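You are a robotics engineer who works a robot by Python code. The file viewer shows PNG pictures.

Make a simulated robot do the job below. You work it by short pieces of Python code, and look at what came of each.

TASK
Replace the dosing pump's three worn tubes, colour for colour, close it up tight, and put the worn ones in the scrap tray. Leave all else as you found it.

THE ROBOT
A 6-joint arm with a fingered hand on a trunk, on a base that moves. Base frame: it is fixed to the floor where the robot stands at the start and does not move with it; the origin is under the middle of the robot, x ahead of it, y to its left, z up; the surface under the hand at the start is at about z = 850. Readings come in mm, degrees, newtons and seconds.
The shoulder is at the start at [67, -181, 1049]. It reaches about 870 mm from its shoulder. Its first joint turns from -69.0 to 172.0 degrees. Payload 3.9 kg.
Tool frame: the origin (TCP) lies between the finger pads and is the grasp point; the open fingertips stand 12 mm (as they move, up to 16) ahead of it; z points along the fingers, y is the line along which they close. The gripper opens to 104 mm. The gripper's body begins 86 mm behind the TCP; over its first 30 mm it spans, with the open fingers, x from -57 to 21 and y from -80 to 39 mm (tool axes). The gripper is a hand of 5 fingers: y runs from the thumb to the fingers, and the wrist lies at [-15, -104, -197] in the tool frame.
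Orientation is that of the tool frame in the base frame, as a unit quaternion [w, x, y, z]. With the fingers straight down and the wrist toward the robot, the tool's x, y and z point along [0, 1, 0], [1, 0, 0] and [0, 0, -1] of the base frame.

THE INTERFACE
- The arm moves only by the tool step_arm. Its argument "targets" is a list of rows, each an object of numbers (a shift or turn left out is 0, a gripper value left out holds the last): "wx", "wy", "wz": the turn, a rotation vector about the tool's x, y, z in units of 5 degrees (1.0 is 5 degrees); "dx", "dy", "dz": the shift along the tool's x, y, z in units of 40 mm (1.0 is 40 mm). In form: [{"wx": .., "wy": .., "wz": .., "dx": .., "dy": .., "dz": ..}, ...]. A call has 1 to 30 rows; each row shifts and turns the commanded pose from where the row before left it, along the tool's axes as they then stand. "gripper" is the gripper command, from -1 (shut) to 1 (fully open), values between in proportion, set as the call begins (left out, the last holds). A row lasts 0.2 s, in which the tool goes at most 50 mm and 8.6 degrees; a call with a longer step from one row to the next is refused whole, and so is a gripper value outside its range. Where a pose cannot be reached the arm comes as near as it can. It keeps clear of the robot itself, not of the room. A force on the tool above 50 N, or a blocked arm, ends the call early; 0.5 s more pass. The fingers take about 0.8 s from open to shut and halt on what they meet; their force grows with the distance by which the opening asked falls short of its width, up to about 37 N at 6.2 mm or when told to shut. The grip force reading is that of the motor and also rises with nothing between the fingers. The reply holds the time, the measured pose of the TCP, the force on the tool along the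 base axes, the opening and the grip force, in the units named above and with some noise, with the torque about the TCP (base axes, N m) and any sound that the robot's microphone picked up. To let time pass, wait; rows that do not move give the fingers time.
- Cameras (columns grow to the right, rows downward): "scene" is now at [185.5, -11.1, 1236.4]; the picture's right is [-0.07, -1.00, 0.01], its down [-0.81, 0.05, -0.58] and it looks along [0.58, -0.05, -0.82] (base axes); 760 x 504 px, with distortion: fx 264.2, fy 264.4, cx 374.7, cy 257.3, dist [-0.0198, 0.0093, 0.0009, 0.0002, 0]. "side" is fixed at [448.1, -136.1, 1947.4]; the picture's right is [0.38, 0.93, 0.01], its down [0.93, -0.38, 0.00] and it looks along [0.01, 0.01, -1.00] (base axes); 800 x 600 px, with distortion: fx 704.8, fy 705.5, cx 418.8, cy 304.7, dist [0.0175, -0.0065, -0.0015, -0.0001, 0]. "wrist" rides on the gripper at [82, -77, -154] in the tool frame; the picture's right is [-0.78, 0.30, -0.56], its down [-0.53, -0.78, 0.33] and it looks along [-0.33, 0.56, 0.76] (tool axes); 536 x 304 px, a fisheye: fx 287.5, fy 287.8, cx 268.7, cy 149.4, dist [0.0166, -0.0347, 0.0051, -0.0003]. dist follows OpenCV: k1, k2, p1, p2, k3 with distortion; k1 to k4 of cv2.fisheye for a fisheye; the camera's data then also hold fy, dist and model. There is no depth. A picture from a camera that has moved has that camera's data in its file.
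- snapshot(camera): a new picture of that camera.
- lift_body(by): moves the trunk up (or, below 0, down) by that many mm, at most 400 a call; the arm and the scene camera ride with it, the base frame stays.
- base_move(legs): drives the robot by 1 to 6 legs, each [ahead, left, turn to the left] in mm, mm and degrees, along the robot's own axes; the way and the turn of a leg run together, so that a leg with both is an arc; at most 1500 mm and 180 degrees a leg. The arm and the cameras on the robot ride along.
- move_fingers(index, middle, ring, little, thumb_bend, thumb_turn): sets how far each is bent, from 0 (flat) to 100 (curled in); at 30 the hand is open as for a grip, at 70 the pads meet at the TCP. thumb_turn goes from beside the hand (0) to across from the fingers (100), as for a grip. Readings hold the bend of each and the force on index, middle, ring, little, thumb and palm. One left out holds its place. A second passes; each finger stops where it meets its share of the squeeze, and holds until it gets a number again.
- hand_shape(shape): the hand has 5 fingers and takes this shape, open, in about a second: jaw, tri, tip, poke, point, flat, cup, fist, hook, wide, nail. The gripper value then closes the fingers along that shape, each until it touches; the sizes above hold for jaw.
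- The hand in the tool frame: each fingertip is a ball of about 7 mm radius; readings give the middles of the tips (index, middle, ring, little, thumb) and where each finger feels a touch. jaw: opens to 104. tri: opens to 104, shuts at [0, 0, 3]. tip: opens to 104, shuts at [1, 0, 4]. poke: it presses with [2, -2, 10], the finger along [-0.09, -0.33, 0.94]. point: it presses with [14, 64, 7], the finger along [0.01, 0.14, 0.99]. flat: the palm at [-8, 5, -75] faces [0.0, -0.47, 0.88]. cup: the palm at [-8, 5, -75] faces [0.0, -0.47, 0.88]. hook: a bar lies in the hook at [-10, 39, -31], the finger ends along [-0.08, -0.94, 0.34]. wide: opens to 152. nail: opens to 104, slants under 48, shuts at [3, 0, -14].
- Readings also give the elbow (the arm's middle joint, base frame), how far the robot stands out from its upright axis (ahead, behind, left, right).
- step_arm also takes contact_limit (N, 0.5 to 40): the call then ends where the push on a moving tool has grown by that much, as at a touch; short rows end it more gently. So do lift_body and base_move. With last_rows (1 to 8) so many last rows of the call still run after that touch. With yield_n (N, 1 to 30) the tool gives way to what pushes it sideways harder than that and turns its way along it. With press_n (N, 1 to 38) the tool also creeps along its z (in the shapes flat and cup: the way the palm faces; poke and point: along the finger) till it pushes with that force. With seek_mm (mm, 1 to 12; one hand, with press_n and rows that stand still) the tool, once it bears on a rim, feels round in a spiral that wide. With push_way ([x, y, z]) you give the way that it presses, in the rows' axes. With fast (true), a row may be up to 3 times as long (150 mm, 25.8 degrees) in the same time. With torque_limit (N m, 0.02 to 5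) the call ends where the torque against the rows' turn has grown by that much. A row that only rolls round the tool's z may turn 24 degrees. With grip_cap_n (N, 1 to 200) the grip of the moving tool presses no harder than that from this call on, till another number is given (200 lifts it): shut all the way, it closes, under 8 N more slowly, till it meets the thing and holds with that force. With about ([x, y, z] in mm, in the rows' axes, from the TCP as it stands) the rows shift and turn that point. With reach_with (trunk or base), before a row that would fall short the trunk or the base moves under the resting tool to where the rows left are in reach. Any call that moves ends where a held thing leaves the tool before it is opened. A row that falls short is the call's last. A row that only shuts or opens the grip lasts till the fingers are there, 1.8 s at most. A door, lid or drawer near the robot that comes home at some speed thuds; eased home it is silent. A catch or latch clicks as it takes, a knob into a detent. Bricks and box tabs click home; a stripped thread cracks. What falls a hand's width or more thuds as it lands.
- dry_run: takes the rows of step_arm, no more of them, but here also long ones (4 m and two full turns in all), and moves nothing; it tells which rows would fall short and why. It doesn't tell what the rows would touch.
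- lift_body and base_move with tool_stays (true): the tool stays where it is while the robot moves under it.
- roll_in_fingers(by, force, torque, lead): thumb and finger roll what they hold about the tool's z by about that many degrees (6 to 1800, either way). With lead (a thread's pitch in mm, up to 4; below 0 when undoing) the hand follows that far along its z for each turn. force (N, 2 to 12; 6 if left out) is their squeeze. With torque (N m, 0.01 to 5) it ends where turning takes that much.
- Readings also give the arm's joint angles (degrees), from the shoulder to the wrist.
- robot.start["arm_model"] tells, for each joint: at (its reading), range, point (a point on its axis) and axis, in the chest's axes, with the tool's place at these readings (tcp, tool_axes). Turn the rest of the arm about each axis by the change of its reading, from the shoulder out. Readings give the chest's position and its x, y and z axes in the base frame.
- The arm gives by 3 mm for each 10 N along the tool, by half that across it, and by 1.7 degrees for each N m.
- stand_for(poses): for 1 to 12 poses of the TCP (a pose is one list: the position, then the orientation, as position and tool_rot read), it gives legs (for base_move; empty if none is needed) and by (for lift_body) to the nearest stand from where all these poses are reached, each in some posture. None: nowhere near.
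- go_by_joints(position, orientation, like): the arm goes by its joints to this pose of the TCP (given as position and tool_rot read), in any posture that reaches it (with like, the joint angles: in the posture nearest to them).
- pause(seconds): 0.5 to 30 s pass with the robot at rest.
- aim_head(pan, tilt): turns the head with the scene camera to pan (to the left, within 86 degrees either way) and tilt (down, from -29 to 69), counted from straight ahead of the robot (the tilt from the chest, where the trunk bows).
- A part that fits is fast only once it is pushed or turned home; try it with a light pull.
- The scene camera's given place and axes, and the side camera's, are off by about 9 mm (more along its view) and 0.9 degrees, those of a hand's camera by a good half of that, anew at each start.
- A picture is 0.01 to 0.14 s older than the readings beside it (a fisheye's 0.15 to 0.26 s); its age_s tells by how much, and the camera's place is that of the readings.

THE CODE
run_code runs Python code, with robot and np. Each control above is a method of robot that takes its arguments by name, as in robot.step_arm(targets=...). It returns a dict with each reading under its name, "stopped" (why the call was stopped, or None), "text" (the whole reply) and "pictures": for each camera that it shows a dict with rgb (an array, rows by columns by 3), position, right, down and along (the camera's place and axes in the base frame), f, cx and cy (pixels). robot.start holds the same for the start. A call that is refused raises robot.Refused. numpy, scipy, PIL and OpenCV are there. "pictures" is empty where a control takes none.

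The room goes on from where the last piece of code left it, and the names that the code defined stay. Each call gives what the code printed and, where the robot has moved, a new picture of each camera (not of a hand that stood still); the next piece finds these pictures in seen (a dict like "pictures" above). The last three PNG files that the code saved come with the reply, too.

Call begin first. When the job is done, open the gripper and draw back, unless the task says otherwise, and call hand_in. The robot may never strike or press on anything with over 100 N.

Request:
begin()

```text
The code runs in /workdir/runs/start0.
time: 0.0
position: [342.5, -375.5, 1125.2]
tool_rot: [0.0, 0.707, 0.707, 0.0]
force: [-0.7, -0.6, -0.2]
torque: [-0.01, 0.03, -0.01]
gripper_width: 103.9
finger_force: 0.1
shape: jaw
bend: [30.0, 30.0, 30.0, 30.0, 30.0, 97.0]
finger forces: [0.0, 0.0, 0.0, 0.0, 0.0, 0.1]
fingertips: [[5.5, 58.1, 3.3], [-10.6, 59.5, 3.7], [-28.1, 59.0, -0.1], [-43.6, 57.3, -19.1], [-1.0, -59.4, 1.0]]
joint angles: [62.7, 109.3, 0.0, 128.8, 113.0, -88.6, 36.2]
elbow: [1.0, -491.4, 1140.1]
trunk travel left (down, up): [-166.0, 291.0]
robot x, y, heading: [2.4, -0.6, -0.2]
stands out: [419.0, 284.0, 284.0, 576.0]
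chest position: [30.0, -3.4, 1056.6]
chest axes: [[0.9755, 0.0008, -0.2198], [0.0, 1.0, 0.0037], [0.2198, -0.0036, 0.9755]]
head pan, tilt: [-4.1, 42.0]
at 0 s; pictures: scene, wrist, side
```

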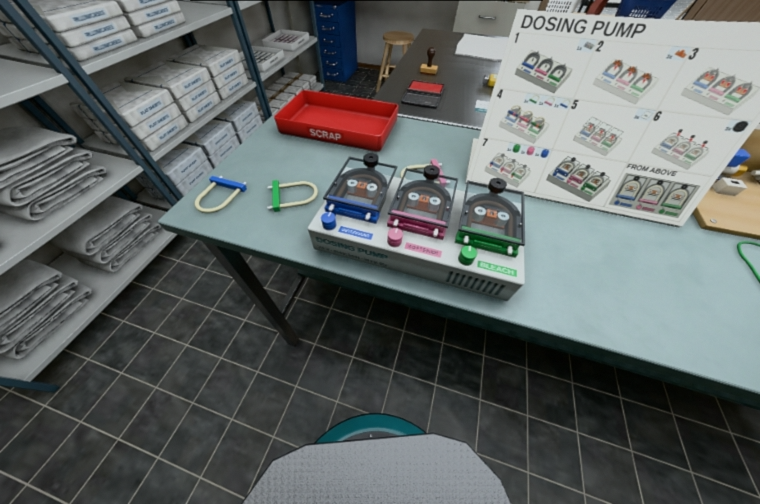

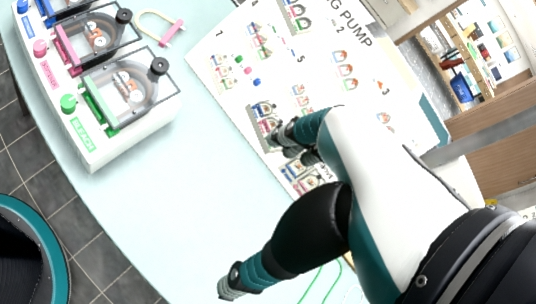

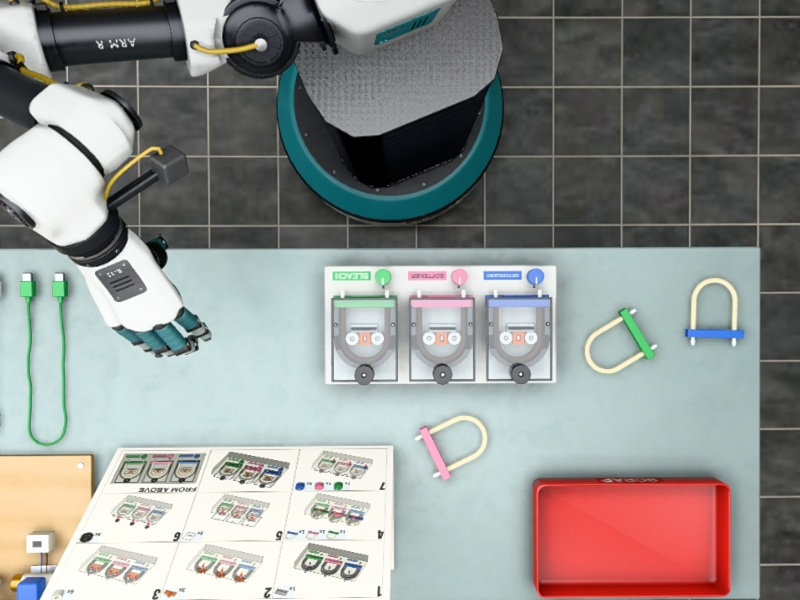

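```python
from PIL import Image
import cv2, json, time
print(robot.start.keys())
print(robot.start['arm_model'])
P = robot.start['pictures']
for k,v in P.items():
    print(k, {a:(b if a!='rgb' else b.shape) for a,b in v.items()})
def crop(img, box, s, name):
    x0,y0,x1,y1=box
    im=Image.fromarray(np.asarray(img)).crop(box).resize((int((x1-x0)*s),int((y1-y0)*s)),Image.LANCZOS)
    im.save(name)
crop(P['scene']['rgb'],(460,0,760,240),4,'a.png')
crop(P['side']['rgb'],(310,250,570,400),5,'b.png')
crop(P['scene']['rgb'],(290,130,550,310),5,'c.png')
```

```text
dict_keys(['stopped', 'text', 'time', 'position', 'tool_rot', 'force', 'torque', 'gripper_width', 'finger_force', 'shape', 'bend', 'finger forces', 'fingertips', 'joint angles', 'elbow', 'trunk travel left (down, up)', 'robot x, y, heading', 'stands out', 'chest position', 'chest axes', 'head pan, tilt', 'pictures', 'arm_model'])
{'at': [62.72, 109.32, 0.0, 128.81, 112.97, -88.59, 36.19], 'range': [[-66.0, 170.0], [-23.0, 147.0], [0.0, 0.0], [2.0, 144.0], [-164.0, 164.0], [-115.0, 115.0], [-172.0, 172.0]], 'point': [[38.8, -107.7, 1.3], [38.7, -177.4, 1.5], [9.5, -271.0, 16.9], [-45.2, -489.4, 79.3], [9.0, -453.7, 157.4], [144.0, -381.2, 308.3], [186.0, -381.5, 272.8]], 'axis': [[-0.0008, -1.0, 0.0036], [-0.4576, -0.0028, -0.8891], [0.0, 0.0, 0.0], [-0.8388, 0.3331, 0.4306], [0.5414, 0.5932, 0.5958], [0.3799, -0.8048, 0.456], [0.7631, -0.006, -0.6462]], 'slides': [False, False, False, False, False, False, False], 'tcp': [289.4, -367.6, 138.9], 'tool_axes': [[0.0021, 1.0, -0.0068], [0.9754, -0.0006, 0.2205], [0.2205, -0.0071, -0.9754]]}
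scene {'position': array([ 185.5,  -11.1, 1236.4]), 'right': array([-0.0689, -0.9976,  0.0118]), 'down': array([-0.8142,  0.0494, -0.5784]), 'along': array([ 0.5764, -0.0495, -0.8156]), 'f': 264.2, 'cx': 374.7, 'cy': 257.3, 'fy': 264.4, 'dist': array([-0.0198,  0.0093,  0.0009,  0.0002,  0.    ]), 'model': 'radial', 'age_s': 0.022, 'rgb': (504, 760, 3)}
wrist {'position': array([ 266.5, -294.3, 1279.1]), 'right': array([ 0.2953, -0.7762,  0.5571]), 'down': array([-0.7769, -0.5345, -0.3329]), 'along': array([ 0.5561, -0.3345, -0.7608]), 'f': 287.5, 'cx': 268.7, 'cy': 149.4, 'fy': 287.8, 'dist': array([ 0.0166, -0.0347,  0.0051, -0.0003]), 'model': 'fisheye', 'age_s': 0.232, 'rgb': (304, 536, 3)}
side {'position': array([ 448.1, -136.1, 1947.4]), 'right': array([0.3756, 0.9267, 0.014 ]), 'down': array([ 0.9268, -0.3756,  0.0013]), 'along': array([ 0.0064,  0.0125, -0.9999]), 'f': 704.8, 'cx': 418.8, 'cy': 304.7, 'fy': 705.5, 'dist': array([ 0.0175, -0.0065, -0.0015, -0.0001,  0.    ]), 'model': 'radial', 'age_s': 0.053, 'rgb': (600, 800, 3)}
at 0 s; pictures: a.png, b.png, c.png
```

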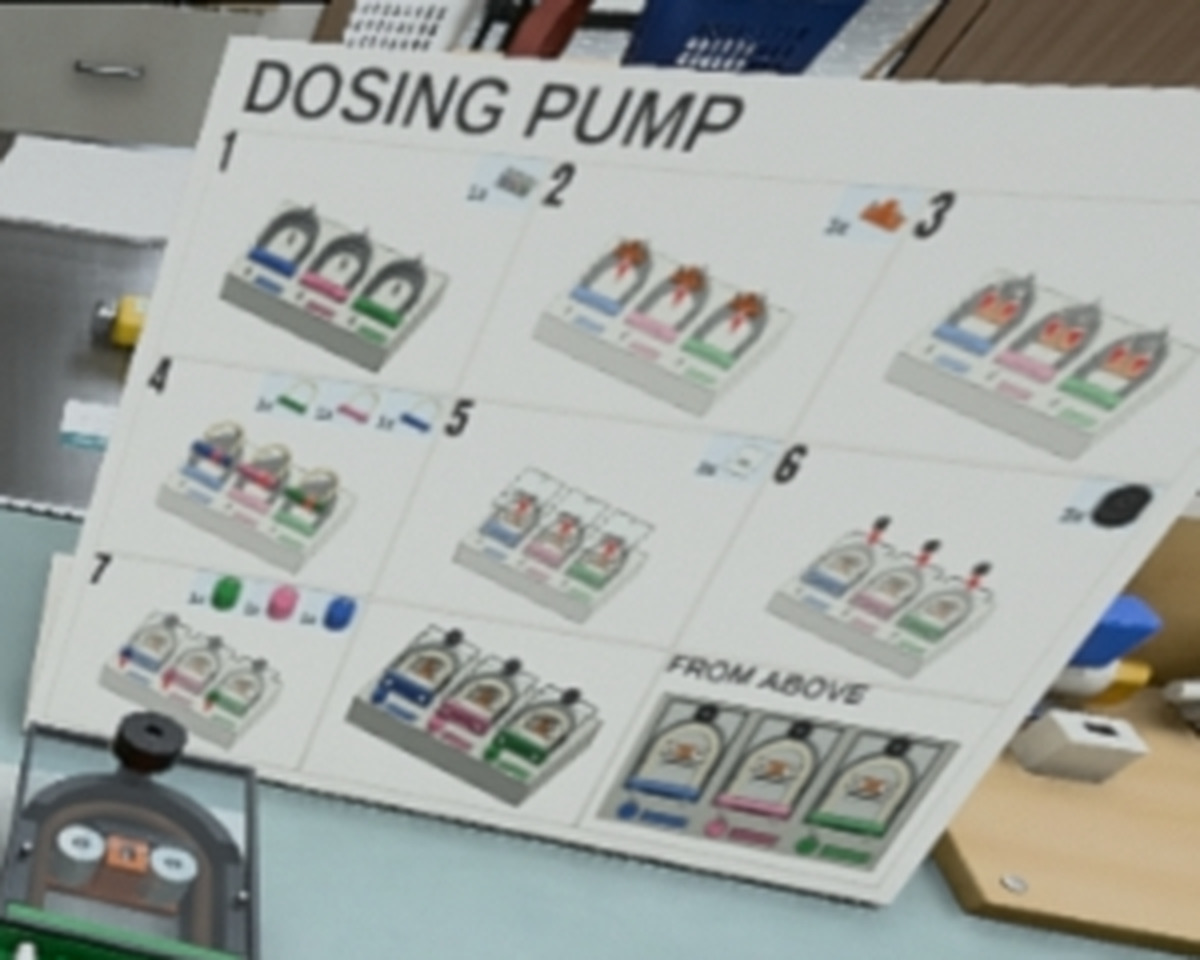

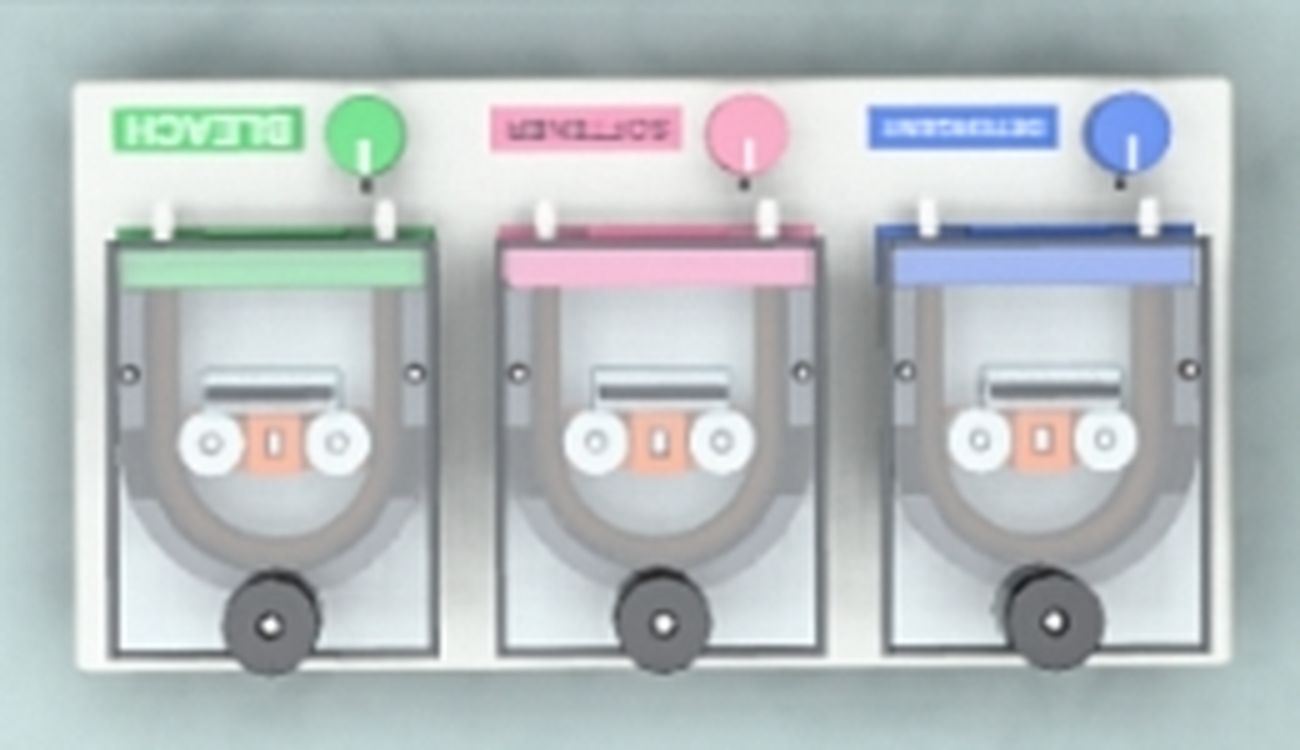

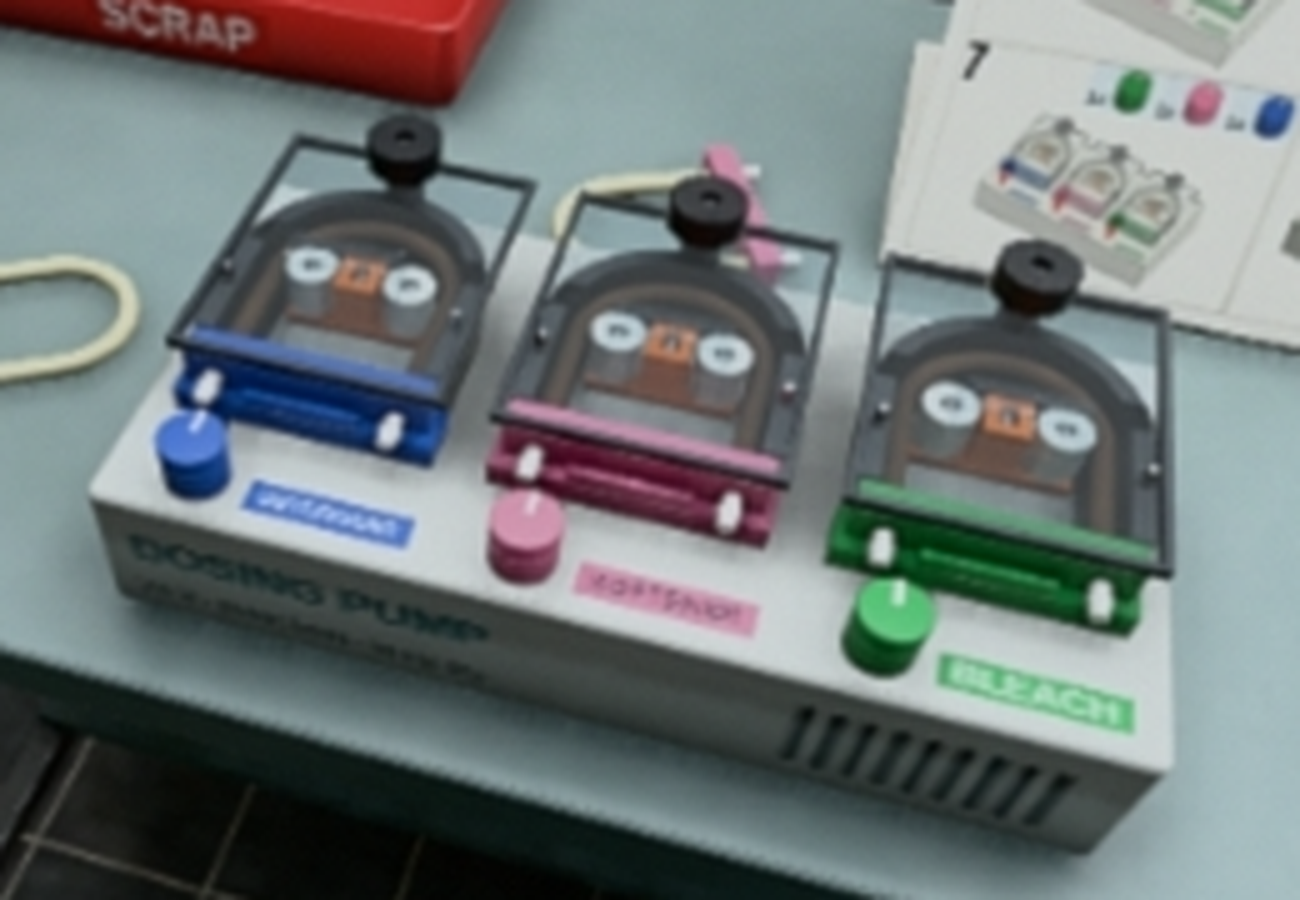

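```python
from scipy.spatial.transform import Rotation as Rot
np.set_printoptions(precision=2,suppress=True,linewidth=150)
def Kmat(c): return np.array([[c['f'],0,c['cx']],[0,c['fy'],c['cy']],[0,0,1.]])
def Rcam(c):
    M=np.array([c['right'],c['down'],c['along']],float).T
    u,s,vt=np.linalg.svd(M); return u@vt
def ray(c,px):
    p=np.array([[px]],float)
    if c['model']=='fisheye': n=cv2.fisheye.undistortPoints(p,Kmat(c),np.array(c['dist'],float))[0,0]
    else: n=cv2.undistortPoints(p,Kmat(c),np.array(c['dist'],float))[0,0]
    d=Rcam(c)@np.array([n[0],n[1],1.]); return np.array(c['position'],float), d/np.linalg.norm(d)
def proj(c,X):
    X=np.atleast_2d(np.array(X,float)); Xc=(X-np.array(c['position']))@Rcam(c)
    if c['model']=='fisheye':
        r=np.hypot(Xc[:,0],Xc[:,1]); th=np.arctan2(r,Xc[:,2]); k=c['dist']
        td=th*(1+k[0]*th**2+k[1]*th**4+k[2]*th**6+k[3]*th**8); s=td/np.maximum(r,1e-9)
        return np.stack([c['f']*Xc[:,0]*s+c['cx'],c['fy']*Xc[:,1]*s+c['cy']],1)
    return cv2.projectPoints(Xc.reshape(-1,1,3),np.zeros(3),np.zeros(3),Kmat(c),np.array(c['dist'],float))[0].reshape(-1,2)
def onz(c,px,z):
    o,d=ray(c,px); return o+d*(z-o[2])/d[2]
def tri(obs):
    A=np.zeros((3,3));b=np.zeros(3);rs=[]
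    for c,px in obs:
        o,d=ray(c,px);M=np.eye(3)-np.outer(d,d);A+=M;b+=M@o;rs.append((o,M))
    X=np.linalg.solve(A,b); return X,[round(float(np.linalg.norm(M@(X-o))),1) for o,M in rs]
S0=P['scene'];D0=P['side'];W0=P['wrist']
def sb(x,y): return (310+x/5-0.5,250+y/5-0.5)
def sc(x,y): return (290+x/5-0.5,130+y/5-0.5)
pts={'nutB':((1054,621),(405,135)),'nutP':((663,623),(708,200)),'nutG':((270,625),(1040,263)),
'knobB':((1131,132),(190,435)),'knobP':((749,133),(527,517)),'knobG':((364,133),(894,607)),
'cornerFL':((1232,78),(90,490)),'cornerFR':((73,82),(1172,768)),
'covG_FR':((108,240),(1170,573)),'covG_BR':((112,655),(1166,315)),'covB_FL':((1208,237),(170,343)),'covB_BL':((1207,651),(299,137)),
'shaftG':((273,443),(1010,415)),'shaftB':((1042,440),(361,274))}
for k,(a,b) in pts.items(): print(k,*tri([(D0,sb(*a)),(S0,sc(*b))]))
print('table corner',tri([(D0,(759,247)),(S0,(159,221))]))
```

```text
nutB [596.79 -31.84 962.21] [3.6, 3.6]
nutP [ 555.71 -132.52  961.56] [2.7, 2.7]
nutG [ 514.62 -233.27  964.19] [1.8, 1.8]
knobB [479.3   43.07 937.81] [4.4, 4.4]
knobP [437.44 -58.14 941.14] [3.7, 3.7]
knobG [ 396.35 -158.05  943.73] [1.9, 1.9]
cornerFL [476.79  78.94 917.34] [5.5, 5.5]
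cornerFR [ 350.61 -229.93  925.29] [0.9, 0.9]
covG_FR [ 397.79 -235.51  951.29] [1.3, 1.3]
covG_BR [ 506.48 -279.58  947.91] [2.0, 2.0]
covB_FL [515.18  50.58 943.69] [4.9, 4.9]
covB_BL [624.01   6.71 944.62] [4.2, 4.2]
shaftG [ 468.18 -215.28  943.53] [2.1, 2.1]
shaftB [550.89 -13.52 939.58] [4.0, 4.0]
table corner (array([575.27, 398.32, 846.57]), [7.2, 7.2])
at 0 s; pictures: none, as the robot has not moved
```

```python
def q2R(q): return Rot.from_quat([q[1],q[2],q[3],q[0]]).as_matrix()
def R2q(R):
    q=Rot.from_matrix(R).as_quat(); return [float(q[3]),float(q[0]),float(q[1]),float(q[2])]
last=robot.start
LOG=[]
def upd(r):
    global last
    last=r; return r
def pose(): return np.array(last['position'],float), q2R(last['tool_rot'])
def rows_between(p0,R0,p1,R1,step=35,ang=7,nmin=1):
    rv=Rot.from_matrix(R0.T@R1).as_rotvec(); a=np.degrees(np.linalg.norm(rv))
    n=max(nmin,int(np.ceil(np.linalg.norm(p1-p0)/step)),int(np.ceil(a/ang)))
    rows=[];R=R0.copy();dR=Rot.from_rotvec(rv/n).as_matrix()
    for i in range(n):
        d=R.T@(p1-p0)/n/40; w=np.degrees(rv/n)/5
        rows.append(dict(dx=float(d[0]),dy=float(d[1]),dz=float(d[2]),wx=float(w[0]),wy=float(w[1]),wz=float(w[2])))
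        R=R@dR
    return rows
def brief(r=None):
    r=r or last
    print('t',r['time'],'p',r['position'],'F',r['force'],'T',r['torque'],'w',r['gripper_width'],'ff',r['finger_force'],r['finger forces'],'stop:',r['stopped'])
def move(p,R=None,step=35,ang=7,quiet=False,hold=0,**kw):
    p0,R0=pose(); R=R0 if R is None else R; p=np.array(p,float)
    rows=rows_between(p0,R0,p,R,step,ang)+[dict(dx=0)]*hold
    while rows:
        r=upd(robot.step_arm(targets=rows[:30],**kw)); rows=rows[30:]
        if r['stopped']: break
    if not quiet or r['stopped']: brief()
    return r
def dry(*wps):
    p0,R0=pose(); rows=[]
    for p,R in wps:
        p=np.array(p,float); rows+=rows_between(p0,R0,p,R,150,30); p0,R0=p,R
    r=robot.dry_run(targets=rows); print(r['text'])
def Rdown(yaw,tilt=0,roll=0):
    # tool y along heading yaw (deg, base frame), z down; tilt about tool x, roll about tool y
    a=np.radians(yaw); y=np.array([np.cos(a),np.sin(a),0]); z=np.array([0,0,-1.]); x=np.cross(y,z)
    return np.stack([x,y,z],1)@Rot.from_rotvec([np.radians(tilt),0,0]).as_matrix()@Rot.from_rotvec([0,np.radians(roll),0]).as_matrix()
print(Rdown(0), pose()[1])
r=upd(robot.pause(seconds=0.5)); print(r['text'])
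for n,px in dict(blue=(715,334),green=(637,333),pink=(435,452),tray=(631,537)).items(): print(n,onz(D0,px,862))
dry(([470,-130,1080],Rdown(-22)))
dry(([560,-130,960],Rdown(-22)))
dry(([430,-200,930],Rdown(-22)))
```

```text
[[ 0.  1.  0.]
 [ 1.  0.  0.]
 [ 0.  0. -1.]] [[ 0.  1.  0.]
 [ 1.  0.  0.]
 [ 0.  0. -1.]]
time: 0.5
position: [342.7, -375.5, 1125.1]
tool_rot: [-0.002, 0.707, 0.707, 0.0]
force: [1.1, -0.8, -0.6]
mean force: [0.07, 0.1, 0.37]
torque: [0.0, -0.01, 0.0]
gripper_width: 103.9
finger_force: 0.1
shape: jaw
bend: [30.0, 30.0, 30.0, 30.0, 30.0, 97.0]
finger forces: [0.0, 0.0, 0.1, 0.1, 0.0, 0.0]
fingertips: [[5.5, 58.1, 3.3], [-10.6, 59.5, 3.7], [-28.1, 59.0, -0.1], [-43.6, 57.3, -19.1], [-1.0, -59.4, 1.0]]
joint angles: [62.6, 109.5, 0.0, 128.7, 113.1, -88.4, 36.1]
elbow: [2.8, -496.5, 1142.9]
trunk travel left (down, up): [-166.0, 291.0]
robot x, y, heading: [2.4, -0.6, -0.2]
stands out: [420.0, 284.0, 284.0, 576.0]
chest position: [29.9, -3.4, 1056.6]
chest axes: [[0.9756, 0.0008, -0.2198], [0.0, 1.0, 0.0037], [0.2198, -0.0036, 0.9755]]
head pan, tilt: [-4.1, 42.0]
blue [669.2  284.59 862.  ]
green [622.32 173.41 862.  ]
pink [ 674.67 -184.59  862.  ]
tray [910.54  46.45 862.  ]
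would fall short: row 1, 2 (row 1: joint 2 at its end (1 is at the shoulder); short by 68.0 mm and 6.0 degrees; the last pose is in reach with the trunk moved by 250.0 mm; with reach_with the robot looks for a place from which the rows are in reach)
fingertips at the last pose, as now bent (base frame): [[527.0, -145.0, 1079.0], [521.0, -161.0, 1078.0], [515.0, -177.0, 1082.0], [507.0, -190.0, 1101.0], [416.0, -107.0, 1080.0]]
would fall short: row 1, 2, 3 (row 1: joint 2 at its end (1 is at the shoulder); short by 8.0 mm and 1.0 degrees; the last pose is in reach with the trunk moved by 100.0 mm; with reach_with the robot looks for a place from which the rows are in reach)
fingertips at the last pose, as now bent (base frame): [[617.0, -145.0, 959.0], [612.0, -161.0, 959.0], [605.0, -177.0, 963.0], [598.0, -190.0, 982.0], [506.0, -107.0, 960.0]]
would fall short: row 1, 2 (row 1: joint 3 at its end (1 is at the shoulder); short by 35.0 mm and 3.0 degrees; no clear posture reaches the last pose from here; it does with the base 71.0 mm ahead and 71.0 to the left; it does with the tool turned by [28.0, 12.0, 0.0] degrees about the base axes; with reach_with the robot looks for a place from which the rows are in reach)
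fingertips at the last pose, as now bent (base frame): [[487.0, -215.0, 929.0], [482.0, -232.0, 928.0], [475.0, -247.0, 933.0], [468.0, -260.0, 952.0], [376.0, -177.0, 930.0]]
at 1 s; pictures: scene, wrist, side
```

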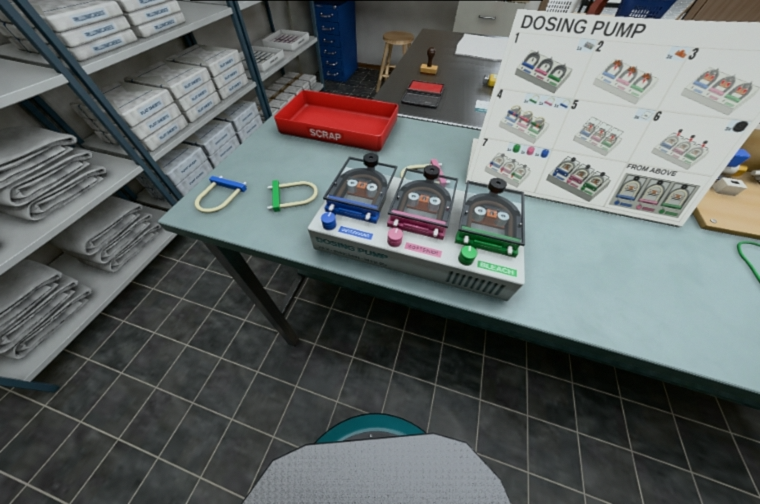

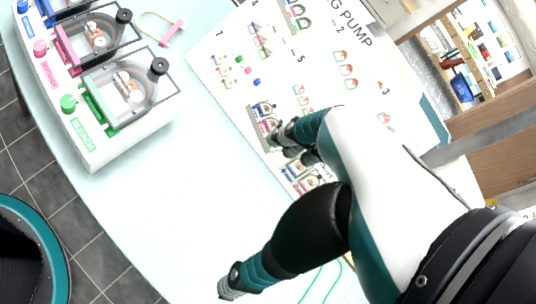

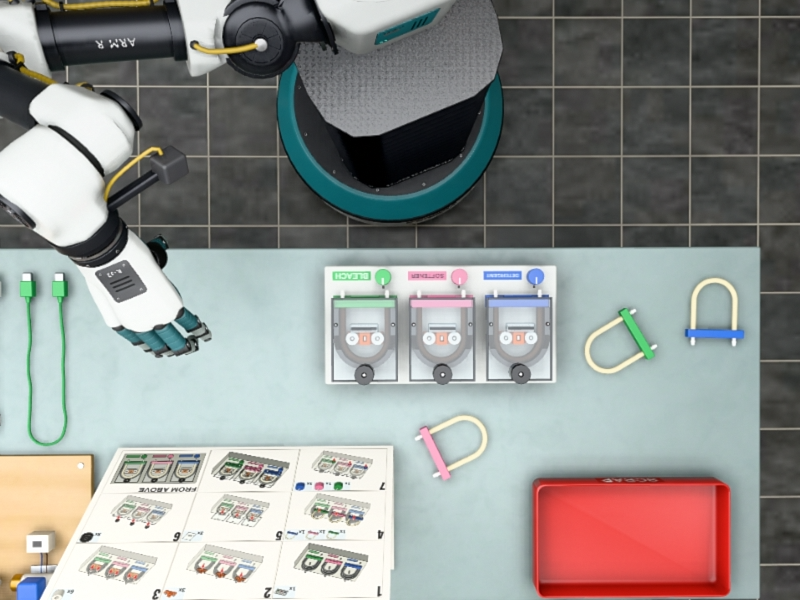

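```python
SH={}
def snap(cam,n=1):
    ims=[]
    for i in range(n):
        r=robot.snapshot(camera=cam); c=dict(r['pictures'][cam]); ims.append(c['rgb'].astype(np.float32))
    c['rgb']=np.clip(np.mean(ims,0)+.5,0,255).astype(np.uint8); c['tool']=(np.array(last['position'],float),q2R(last['tool_rot'])); c['tips']=np.array(last['fingertips'])
    return c
r=robot.snapshot(camera='scene'); print(r.keys()); print(r['text'])
SH['s0']=snap('scene',4); SH['d0']=snap('side',4); SH['w0']=snap('wrist',2)
AM=robot.start['arm_model']
def fk(q):
    R=np.eye(3);t=np.zeros(3); pts=[]
    for i in range(7):
        ax=np.array(AM['axis'][i]); 
        pts.append(R@np.array(AM['point'][i])+t)
        if np.linalg.norm(ax)<.5: continue
        Ri=Rot.from_rotvec(ax/np.linalg.norm(ax)*np.radians(q[i]-AM['at'][i])).as_matrix(); p=np.array(AM['point'][i])
        t=R@(p-Ri@p)+t; R=R@Ri
    return R@np.array(AM['tcp'])+t, R@np.array(AM['tool_axes']).T, pts
p,R,_=fk(last['joint angles']); C=np.array(last['chest axes']).T
print(np.array(last['chest position'])+C@p, C@R)
r=upd(robot.lift_body(by=200)); print(r['text'])
```

```text
dict_keys(['stopped', 'text', 'taken', 'pictures'])
taken
[ 342.92 -371.37 1127.38] [[ 0.  1.  0.]
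 [ 1. -0. -0.]
 [-0.  0. -1.]]
time: 3.6
position: [342.8, -376.1, 1324.9]
tool_rot: [-0.003, 0.708, 0.707, 0.0]
force: [0.0, 0.2, 0.7]
torque: [0.01, 0.04, 0.0]
gripper_width: 103.9
finger_force: 0.0
shape: jaw
bend: [30.0, 30.0, 30.0, 30.0, 30.0, 97.0]
finger forces: [0.0, 0.0, 0.0, 0.1, 0.0, 0.1]
fingertips: [[5.5, 58.1, 3.3], [-10.6, 59.5, 3.7], [-28.1, 59.0, -0.1], [-43.6, 57.3, -19.1], [-1.0, -59.4, 1.0]]
joint angles: [33.2, 124.3, 0.0, 124.7, 116.6, -66.9, 30.7]
elbow: [-58.5, -457.6, 1435.1]
trunk travel left (down, up): [-366.0, 91.0]
robot x, y, heading: [2.4, -0.6, -0.2]
stands out: [418.0, 284.0, 284.0, 540.0]
chest position: [-23.7, -4.4, 1260.6]
chest axes: [[0.9997, 0.0001, -0.0235], [0.0, 1.0, 0.0038], [0.0235, -0.0038, 0.9997]]
head pan, tilt: [-4.1, 42.0]
at 4 s; pictures: scene, wrist, side
```

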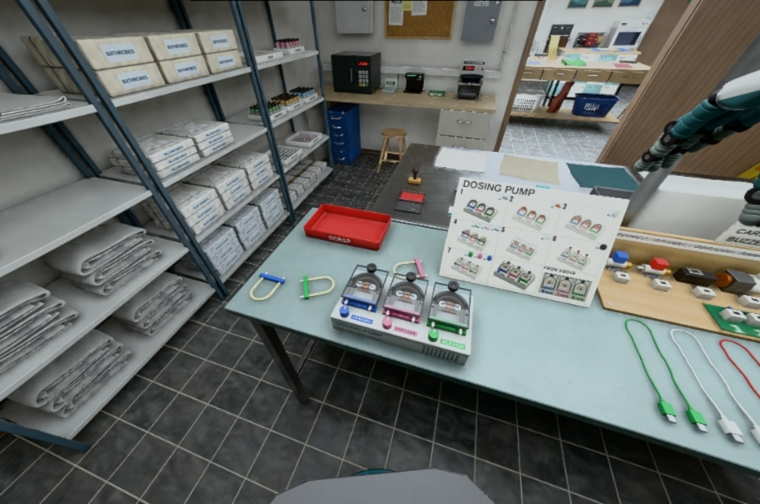

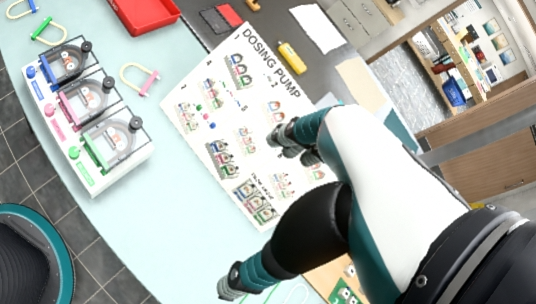

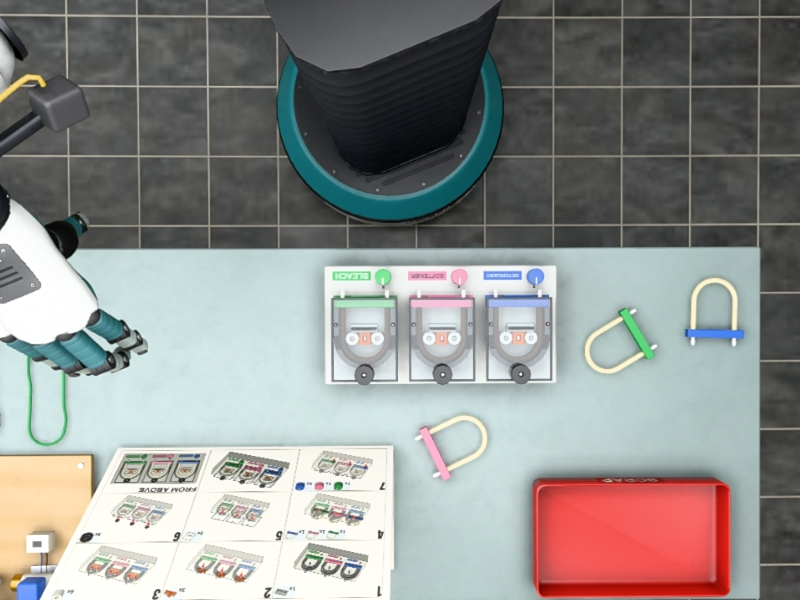

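```python
SH['s1']=snap('scene',3); SH['d1']=snap('side',3); SH['w1']=snap('wrist',2)
from scipy.optimize import least_squares
TY=-22.0
U=np.array([np.cos(np.radians(TY)),np.sin(np.radians(TY)),0]); V=np.array([-U[1],U[0],0]); Z=np.array([0,0,1.])
def T(u,v,z): return u*U+v*V+z*Z
def toT(p): p=np.array(p,float); return np.array([p@U,p@V,p[2]])
def Rt(yaw=0,tilt=0,roll=0): return Rdown(TY+yaw,tilt,roll)
idx=[0,1,3,4,5,6]; lo=np.array([AM['range'][i][0] for i in idx]); hi=np.array([AM['range'][i][1] for i in idx])
AX=[np.array(a)/max(np.linalg.norm(a),1e-9) for a in AM['axis']]; PT=[np.array(a) for a in AM['point']]
def rod(a,t):
    K=np.array([[0,-a[2],a[1]],[a[2],0,-a[0]],[-a[1],a[0],0]]); return np.eye(3)+np.sin(t)*K+(1-np.cos(t))*K@K
def fkJ(q6):
    R=np.eye(3);t=np.zeros(3);axs=[];ps=[]
    for j,i in enumerate(idx):
        axs.append(R@AX[i]);ps.append(R@PT[i]+t)
        Ri=rod(AX[i],np.radians(q6[j]-AM['at'][i])); t=R@(PT[i]-Ri@PT[i])+t; R=R@Ri
    p=R@np.array(AM['tcp'])+t; Rr=R@np.array(AM['tool_axes']).T
    J=np.array([np.r_[np.cross(a,p-o),a*200] for a,o in zip(axs,ps)]).T
    return p,Rr,J,ps
def ik(p,R,cp,C,q0):
    pl=C.T@(p-cp);Rl=C.T@R;q=np.array(q0,float)
    for it in range(40):
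        a,b,J,_=fkJ(q); e=np.r_[pl-a,200*Rot.from_matrix(Rl@b.T).as_rotvec()]
        if np.linalg.norm(e)<.3: break
        dq=np.degrees(np.linalg.solve(J.T@J+100*np.eye(6),J.T@e)); dq*=min(1,25/np.abs(dq).max()); q=np.clip(q+dq,lo,hi)
    return q,np.linalg.norm(e)
def chest(bu,bv,head,dz=0):
    Rz=Rot.from_rotvec([0,0,np.radians(TY+head)]).as_matrix()
    return T(bu,bv,0)+Rz@np.array([-26,-4,1260.6+dz]), Rz@np.array([[0.9997,0.0001,-0.0235],[0,1,.0038],[.0235,-.0038,.9997]]).T
for k in ['nutB','nutP','nutG','covG_FR','covB_FL']: print(k,toT(tri([(D0,sb(*pts[k][0])),(S0,sc(*pts[k][1]))])[0]))
for n,px in dict(blue=(715,334),green=(637,333),pink=(435,452),tray=(631,537),edge=(500,247)).items(): print(n,toT(onz(D0,px,858)))
poses=[(T(u,v,z),Rt(0)) for u,z in [(462,935),(565,960),(462,1030),(565,1030)] for v in (-25,85,195)]
q0=[20,80,100,100,-60,30]
res=[]
for bu in (-60,0,50):
  for bv in (0,150,300,400):
    for head in (-20,0,22,45):
      cp,C=chest(bu,bv,head); m=1e9
      for p,R in poses:
        q,e=ik(p,R,cp,C,q0); m=min(m,min((q-lo).min(),(hi-q).min())-e)
      res.append((round(m,1),bu,bv,head))
for r_ in sorted(res,reverse=True)[:25]: print(r_)
```

```text
nutB [565.26 194.04 962.21]
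nutP [564.89  85.3  961.56]
nutG [564.53 -23.5  964.19]
covG_FR [457.04 -69.34 951.29]
covB_FL [458.72 239.88 943.69]
blue [514.04 516.3  858.  ]
green [512.21 395.21 858.  ]
pink [695.53  81.73 858.  ]
tray [828.17 385.42 858.  ]
edge [378.83 182.67 858.  ]
(np.float64(7.6), -60, 400, 0)
(np.float64(-3.7), -60, 0, 45)
(np.float64(-19.2), -60, 150, 22)
(np.float64(-24.6), 0, 400, 0)
(np.float64(-31.3), -60, 300, 0)
(np.float64(-50.7), 50, 400, 0)
(np.float64(-81.9), -60, 400, -20)
(np.float64(-92.8), 0, 300, 0)
(np.float64(-112.7), 0, 400, -20)
(np.float64(-115.9), 50, 150, 22)
(np.float64(-118.8), 50, 300, 0)
(np.float64(-128.6), 0, 150, 22)
(np.float64(-137.6), 50, 400, -20)
(np.float64(-146.7), 50, 0, 45)
(np.float64(-149.8), 0, 0, 45)
(np.float64(-154.8), -60, 300, 22)
(np.float64(-180.8), -60, 0, 22)
(np.float64(-185.0), 0, 150, 45)
(np.float64(-188.7), 50, 300, 22)
(np.float64(-189.4), -60, 150, 45)
(np.float64(-199.2), 50, 150, 45)
(np.float64(-214.4), -60, 400, 22)
(np.float64(-241.9), 0, 300, 22)
(np.float64(-252.2), 50, 0, 22)
(np.float64(-291.4), -60, 300, -20)
at 4 s; pictures: none, as the robot has not moved
```

```python
print(lo,hi)
def marg(p,R,cp,C,q0=q0):
    q,e=ik(p,R,cp,C,q0); return min((q-lo).min(),(hi-q).min())-e,q
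res=[]
for bu in (-60,-120,-180,-240):
  for bv in (0,100,200,300,400,500):
    for head in (-20,0,22,45):
      for dz in (0,):
        cp,C=chest(bu,bv,head,dz); m=min(marg(p,R,cp,C)[0] for p,R in poses)
        res.append((round(float(m),1),bu,bv,head,dz))
for r_ in sorted(res,reverse=True)[:20]: print(r_)
_,bu,bv,head,dz=sorted(res,reverse=True)[0]
cp,C=chest(bu,bv,head,dz)
for p,R in poses: print(toT(p),marg(p,R,cp,C))
```

```text
[ -66.  -23.    2. -164. -115. -172.] [170. 147. 144. 164. 115. 172.]
(18.3, -180, 400, 22, 0)
(15.3, -120, 400, 0, 0)
(14.1, -180, 300, 22, 0)
(14.1, -180, 200, 22, 0)
(10.9, -60, 500, 0, 0)
(8.3, -180, 0, 45, 0)
(7.6, -60, 400, 0, 0)
(7.4, -180, 100, 22, 0)
(6.7, -120, 200, 22, 0)
(5.2, -240, 300, 22, 0)
(4.7, -240, 200, 22, 0)
(4.0, -120, 0, 45, 0)
(2.2, -120, 300, 0, 0)
(0.6, -120, 100, 22, 0)
(-3.7, -60, 0, 45, 0)
(-10.4, -180, 400, 0, 0)
(-14.2, -180, 300, 0, 0)
(-15.8, -240, 100, 22, 0)
(-18.7, -120, 500, 0, 0)
(-24.1, -240, 0, 45, 0)
[462. -25. 935.] (np.float64(60.035217782899586), array([  0.62,  69.47,  83.95,  57.26, -51.99,  20.83]))
[462.  85. 935.] (np.float64(19.32097560734793), array([-46.67, 111.82,  95.27,  37.72, -18.61,  91.66]))
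[462. 195. 935.] (np.float64(32.01650320684642), array([ 20.96,  31.1 ,  98.22,  17.15, -82.96,  23.86]))
[565. -25. 960.] (np.float64(35.734592780200856), array([ 54.78,  44.8 ,  37.76,  33.45, -62.99, -13.76]))
[565.  85. 960.] (np.float64(44.01806385260327), array([ 43.84,  37.32,  60.95,  25.47, -70.93,   3.96]))
[565. 195. 960.] (np.float64(39.11872968481112), array([ 44.63,  25.12,  66.95,  12.24, -75.61,  11.15]))
[ 462.  -25. 1030.] (np.float64(45.910966095750105), array([ -8.2 ,  90.83,  89.03,  74.7 , -47.36,  28.17]))
[ 462.   85. 1030.] (np.float64(37.023601894752225), array([ 16.21,  61.85, 100.92,  45.77, -77.97,  30.81]))
[ 462.  195. 1030.] (np.float64(18.33338145522951), array([ 30.26,  34.44, 103.41,  21.39, -96.66,  24.07]))
[ 565.  -25. 1030.] (np.float64(41.75861495681164), array([ 58.89,  46.51,  43.87,  31.47, -72.29, -11.49]))
[ 565.   85. 1030.] (np.float64(35.044779064628074), array([ 49.65,  38.76,  64.51,  25.1 , -79.93,   3.96]))
[ 565.  195. 1030.] (np.float64(30.24292917557954), array([ 50.55,  26.02,  70.2 ,  12.29, -84.58,  10.31]))
at 4 s; pictures: none, as the robot has not moved
```

```python
r=upd(robot.aim_head(pan=86,tilt=50)); c=snap('scene'); Image.fromarray(c['rgb']).save('a.png')
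r=upd(robot.aim_head(pan=-86,tilt=50)); c=snap('scene'); Image.fromarray(c['rgb']).save('b.png')
r=upd(robot.aim_head(pan=0,tilt=50))
print(toT(onz(SH['s1'],(87,447),0)),toT(onz(SH['s1'],(225,298),0)),toT(onz(SH['s1'],(305,403),0)))
for n,(a,b) in dict(sheetTL=((0,0),(459,177)),).items(): pass
print('sheet TL',toT(tri([(SH['s0'],(517,9)),(SH['s1'],(459,177))])[0]))
print('sheet BL',toT(onz(SH['d0'],(393,446),852)),'BR',toT(onz(SH['d0'],(115,447),852)))
```

```text
[ -50.18 1381.45    0.  ] [ 855.48 1377.81    0.  ] [426.12 511.78   0.  ]
sheet TL [ 833.61   13.02 1119.55]
sheet BL [687.21  16.68 852.  ] BR [ 686.74 -411.32  852.  ]
at 11 s; pictures: scene, wrist, side, a.png, b.png
```

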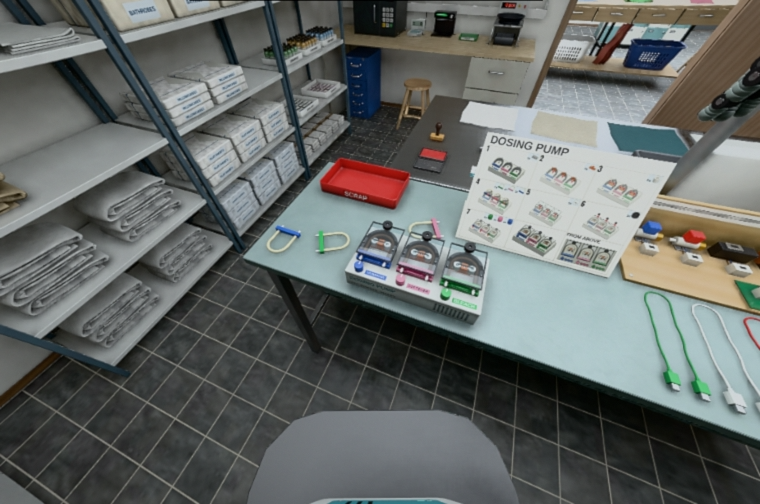

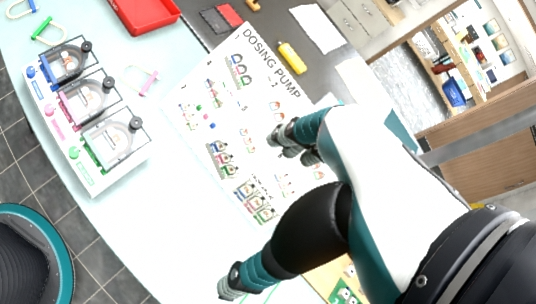

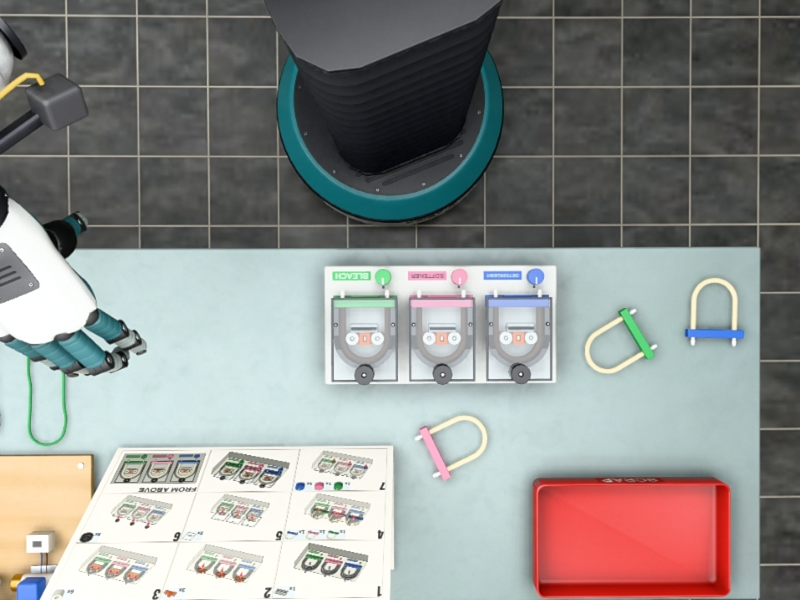

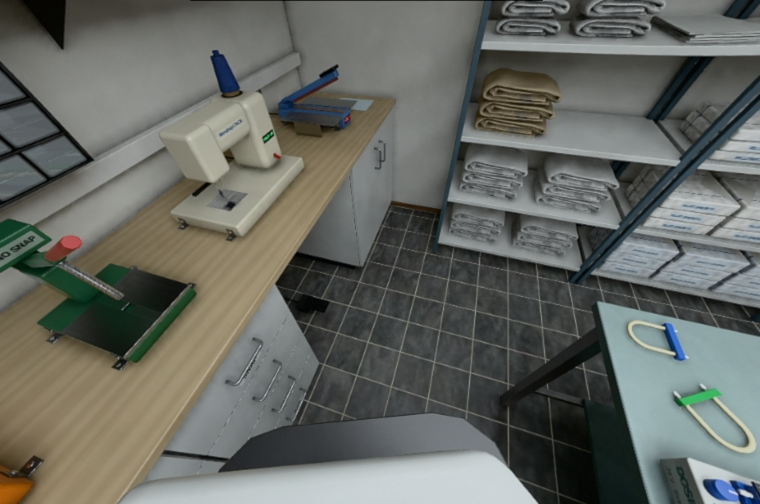

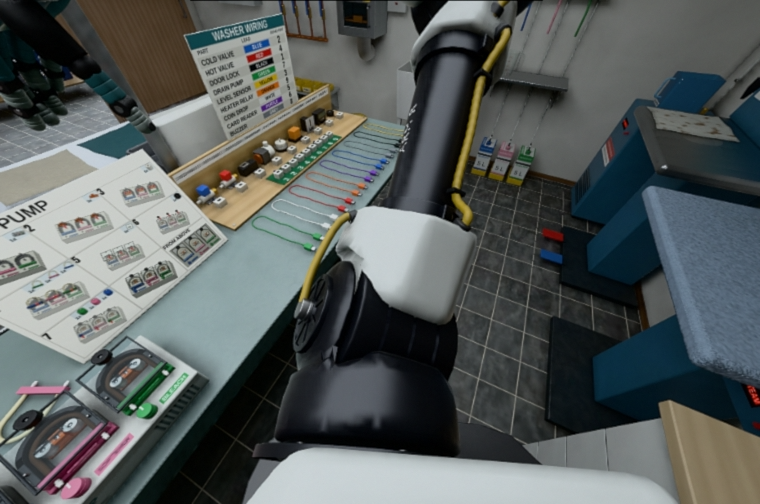

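```python
r=upd(robot.aim_head(pan=86,tilt=50)); c=snap('scene'); SH['left']=c
for px in [(360,266),(318,365),(391,203),(438,247)]: print('floor',toT(onz(c,px,0)))
for z in (850,900):
  for px in [(395,100),(275,280),(150,465)]: print('top',z,toT(onz(c,px,z)))
r=upd(robot.aim_head(pan=0,tilt=50))
```

```text
floor [-508.41 1131.55    0.  ]
floor [-494.41  423.63    0.  ]
floor [-487.5  1868.65    0.  ]
floor [ -14.36 1467.98    0.  ]
top 850 [-461.56 1793.29  850.  ]
top 850 [-441.02  398.71  850.  ]
top 850 [-439.72  -36.87  850.  ]
top 900 [-425.57 1652.13  900.  ]
top 900 [-406.73  372.22  900.  ]
top 900 [-405.53  -27.55  900.  ]
at 15 s; pictures: scene, wrist, side
```

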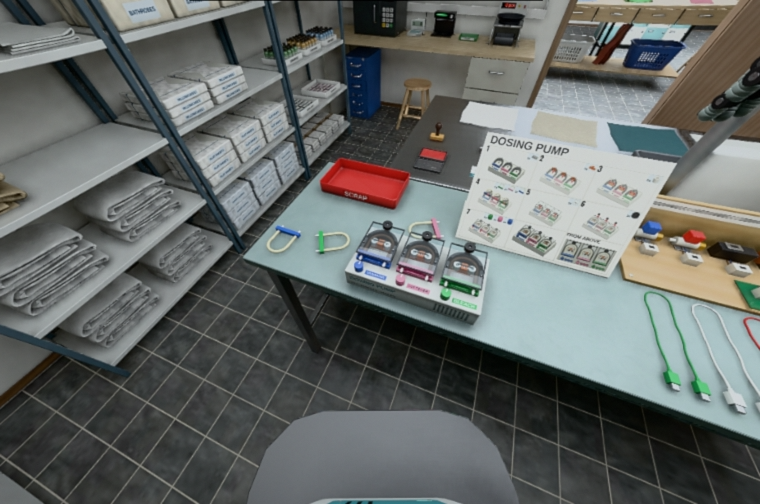

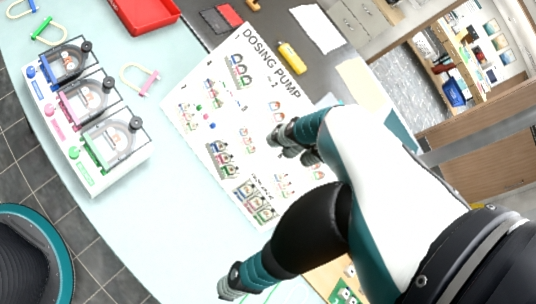

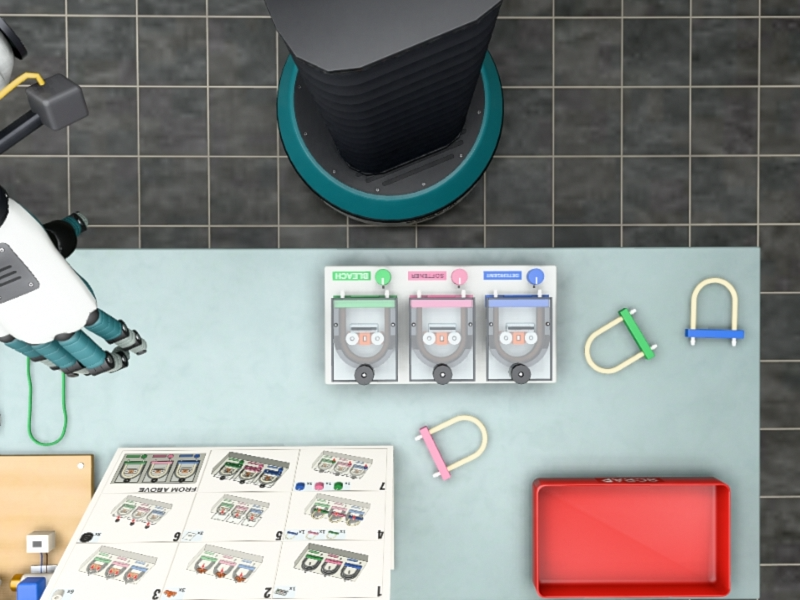

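```python
def chest(bu,bv,head,dz=0):
    Rz=Rot.from_rotvec([0,0,np.radians(TY+head)]).as_matrix()
    s=np.clip(-dz/204,0,2); a=0.0235+s*(0.2216-0.0235)
    return T(bu,bv,0)+Rz@np.array([-26+53.6*s,-4,1260.6+dz]), Rz@Rot.from_rotvec([0,a,0]).as_matrix()
def marg(p,R,cp,C,seeds=([20,60,100,45,-75,30],)):
    best=(-1e9,None)
    for s in seeds:
        q,e=ik(p,R,cp,C,s); m=min((q-lo).min(),(hi-q).min(),abs(q[4])-10)-e
        if m>best[0]: best=(m,q)
    return best
poses=[(T(u,v,z),Rt(0)) for u,z in [(462,930),(565,960),(462,1020),(565,1020)] for v in (-25,195)]
res=[]
for bu in (-80,):
  for bv in (-100,0,100,200,300,400,500,600):
    for head in (-30,-15,0,15,30,45,60,80):
      for dz in (-60,0,80):
        cp,C=chest(bu,bv,head,dz); m=1e9
        for p,R in poses:
            m=min(m,marg(p,R,cp,C)[0])
            if m<0: break
        res.append((round(float(m),1),bu,bv,head,dz))
for r_ in sorted(res,reverse=True)[:20]: print(r_)
_,bu,bv,head,dz=sorted(res,reverse=True)[0]
cp,C=chest(bu,bv,head,dz)
for p,R in poses: print(toT(p),marg(p,R,cp,C))
```

```text
(19.8, -80, 300, 15, 80)
(18.3, -80, 400, 0, 80)
(12.1, -80, 500, 0, 0)
(11.8, -80, 400, 0, 0)
(10.8, -80, -100, 60, 80)
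(9.9, -80, 0, 45, 80)
(7.8, -80, 300, 15, 0)
(6.1, -80, -100, 45, 80)
(5.4, -80, 100, 30, 80)
(4.4, -80, 100, 30, 0)
(4.0, -80, 500, 0, -60)
(2.3, -80, 100, 30, -60)
(1.7, -80, 0, 45, 0)
(1.3, -80, 200, 15, 80)
(1.1, -80, 400, 0, -60)
(0.1, -80, 400, -15, 80)
(0.1, -80, 300, 0, 80)
(-0.3, -80, -100, 45, 0)
(-0.4, -80, 500, -15, -60)
(-0.4, -80, 200, 15, 0)
[462. -25. 930.] (np.float64(40.21520585668779), array([ -3.28,  44.17, 103.77,  27.95, -61.87,  28.  ]))
[462. 195. 930.] (np.float64(20.17373725627102), array([ 12.62,  -2.8 , 102.62, -11.56, -77.94,  13.41]))
[565. -25. 960.] (np.float64(46.63251754514605), array([ 23.44,  33.56,  81.21,  25.73, -68.3 ,  10.4 ]))
[565. 195. 960.] (np.float64(24.749405564392934), array([ 30.68,   1.75,  81.53,  -7.28, -75.02,  14.25]))
[ 462.  -25. 1020.] (np.float64(29.83819057977636), array([ -5.36,  61.31, 114.1 ,  38.3 , -65.48,  40.11]))
[ 462.  195. 1020.] (np.float64(19.76172434363452), array([ 20.14,  -3.22, 111.3 , -11.87, -93.84,  10.38]))
[ 565.  -25. 1020.] (np.float64(38.38363631647454), array([ 26.19,  36.86,  87.27,  28.2 , -76.57,  12.57]))
[ 565.  195. 1020.] (np.float64(24.91227922446544), array([ 34.63,   1.91,  87.05,  -6.89, -84.4 ,  12.93]))
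at 15 s; pictures: none, as the robot has not moved
```

```python
def base_to(bu,bv,head,**kw):
    x,y,h=last['robot x, y, heading']; t=T(bu,bv,0); d=np.array([t[0]-x,t[1]-y]); a=np.radians(h)
    ah=d[0]*np.cos(a)+d[1]*np.sin(a); le=-d[0]*np.sin(a)+d[1]*np.cos(a); tn=TY+head-h
    legs=[]
    if np.hypot(ah,le)>3: legs.append([float(ah),float(le),0])
    if abs(tn)>0.7: legs.append([0,0,float(tn)])
    if legs: upd(robot.base_move(legs=legs,**kw))
    x,y,h=last['robot x, y, heading']; print('base',toT([x,y,0])[:2],h-TY,last['stopped'])
base_to(-70,340,10)
r=upd(robot.lift_body(by=65)); print(r['text'])
r=upd(robot.aim_head(pan=-25,tilt=50))
```

```text
base [-76.07 340.17] 10.3 None
time: 19.4
position: [315.7, -94.8, 1390.3]
tool_rot: [0.0, 0.777, 0.63, 0.001]
force: [-0.2, 0.0, -0.4]
torque: [-0.02, 0.0, -0.03]
gripper_width: 103.7
finger_force: 0.1
shape: jaw
bend: [30.0, 30.0, 30.0, 30.0, 30.0, 97.0]
finger forces: [0.0, 0.0, 0.0, 0.1, 0.0, 0.0]
fingertips: [[5.5, 58.1, 3.3], [-10.6, 59.5, 3.7], [-28.1, 59.0, -0.1], [-43.6, 57.3, -19.1], [-1.0, -59.4, 1.0]]
joint angles: [30.3, 125.6, 0.0, 124.4, 116.8, -64.9, 30.4]
elbow: [-90.9, -84.0, 1509.3]
trunk travel left (down, up): [-430.0, 27.0]
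robot x, y, heading: [56.9, 343.9, -11.7]
stands out: [419.0, 297.0, 285.0, 537.0]
chest position: [29.1, 344.4, 1326.9]
chest axes: [[0.9785, -0.2063, -0.0022], [0.2063, 0.9785, 0.0042], [0.0013, -0.0045, 1.0]]
head pan, tilt: [0.0, 49.9]
at 21 s; pictures: scene, wrist, side
```

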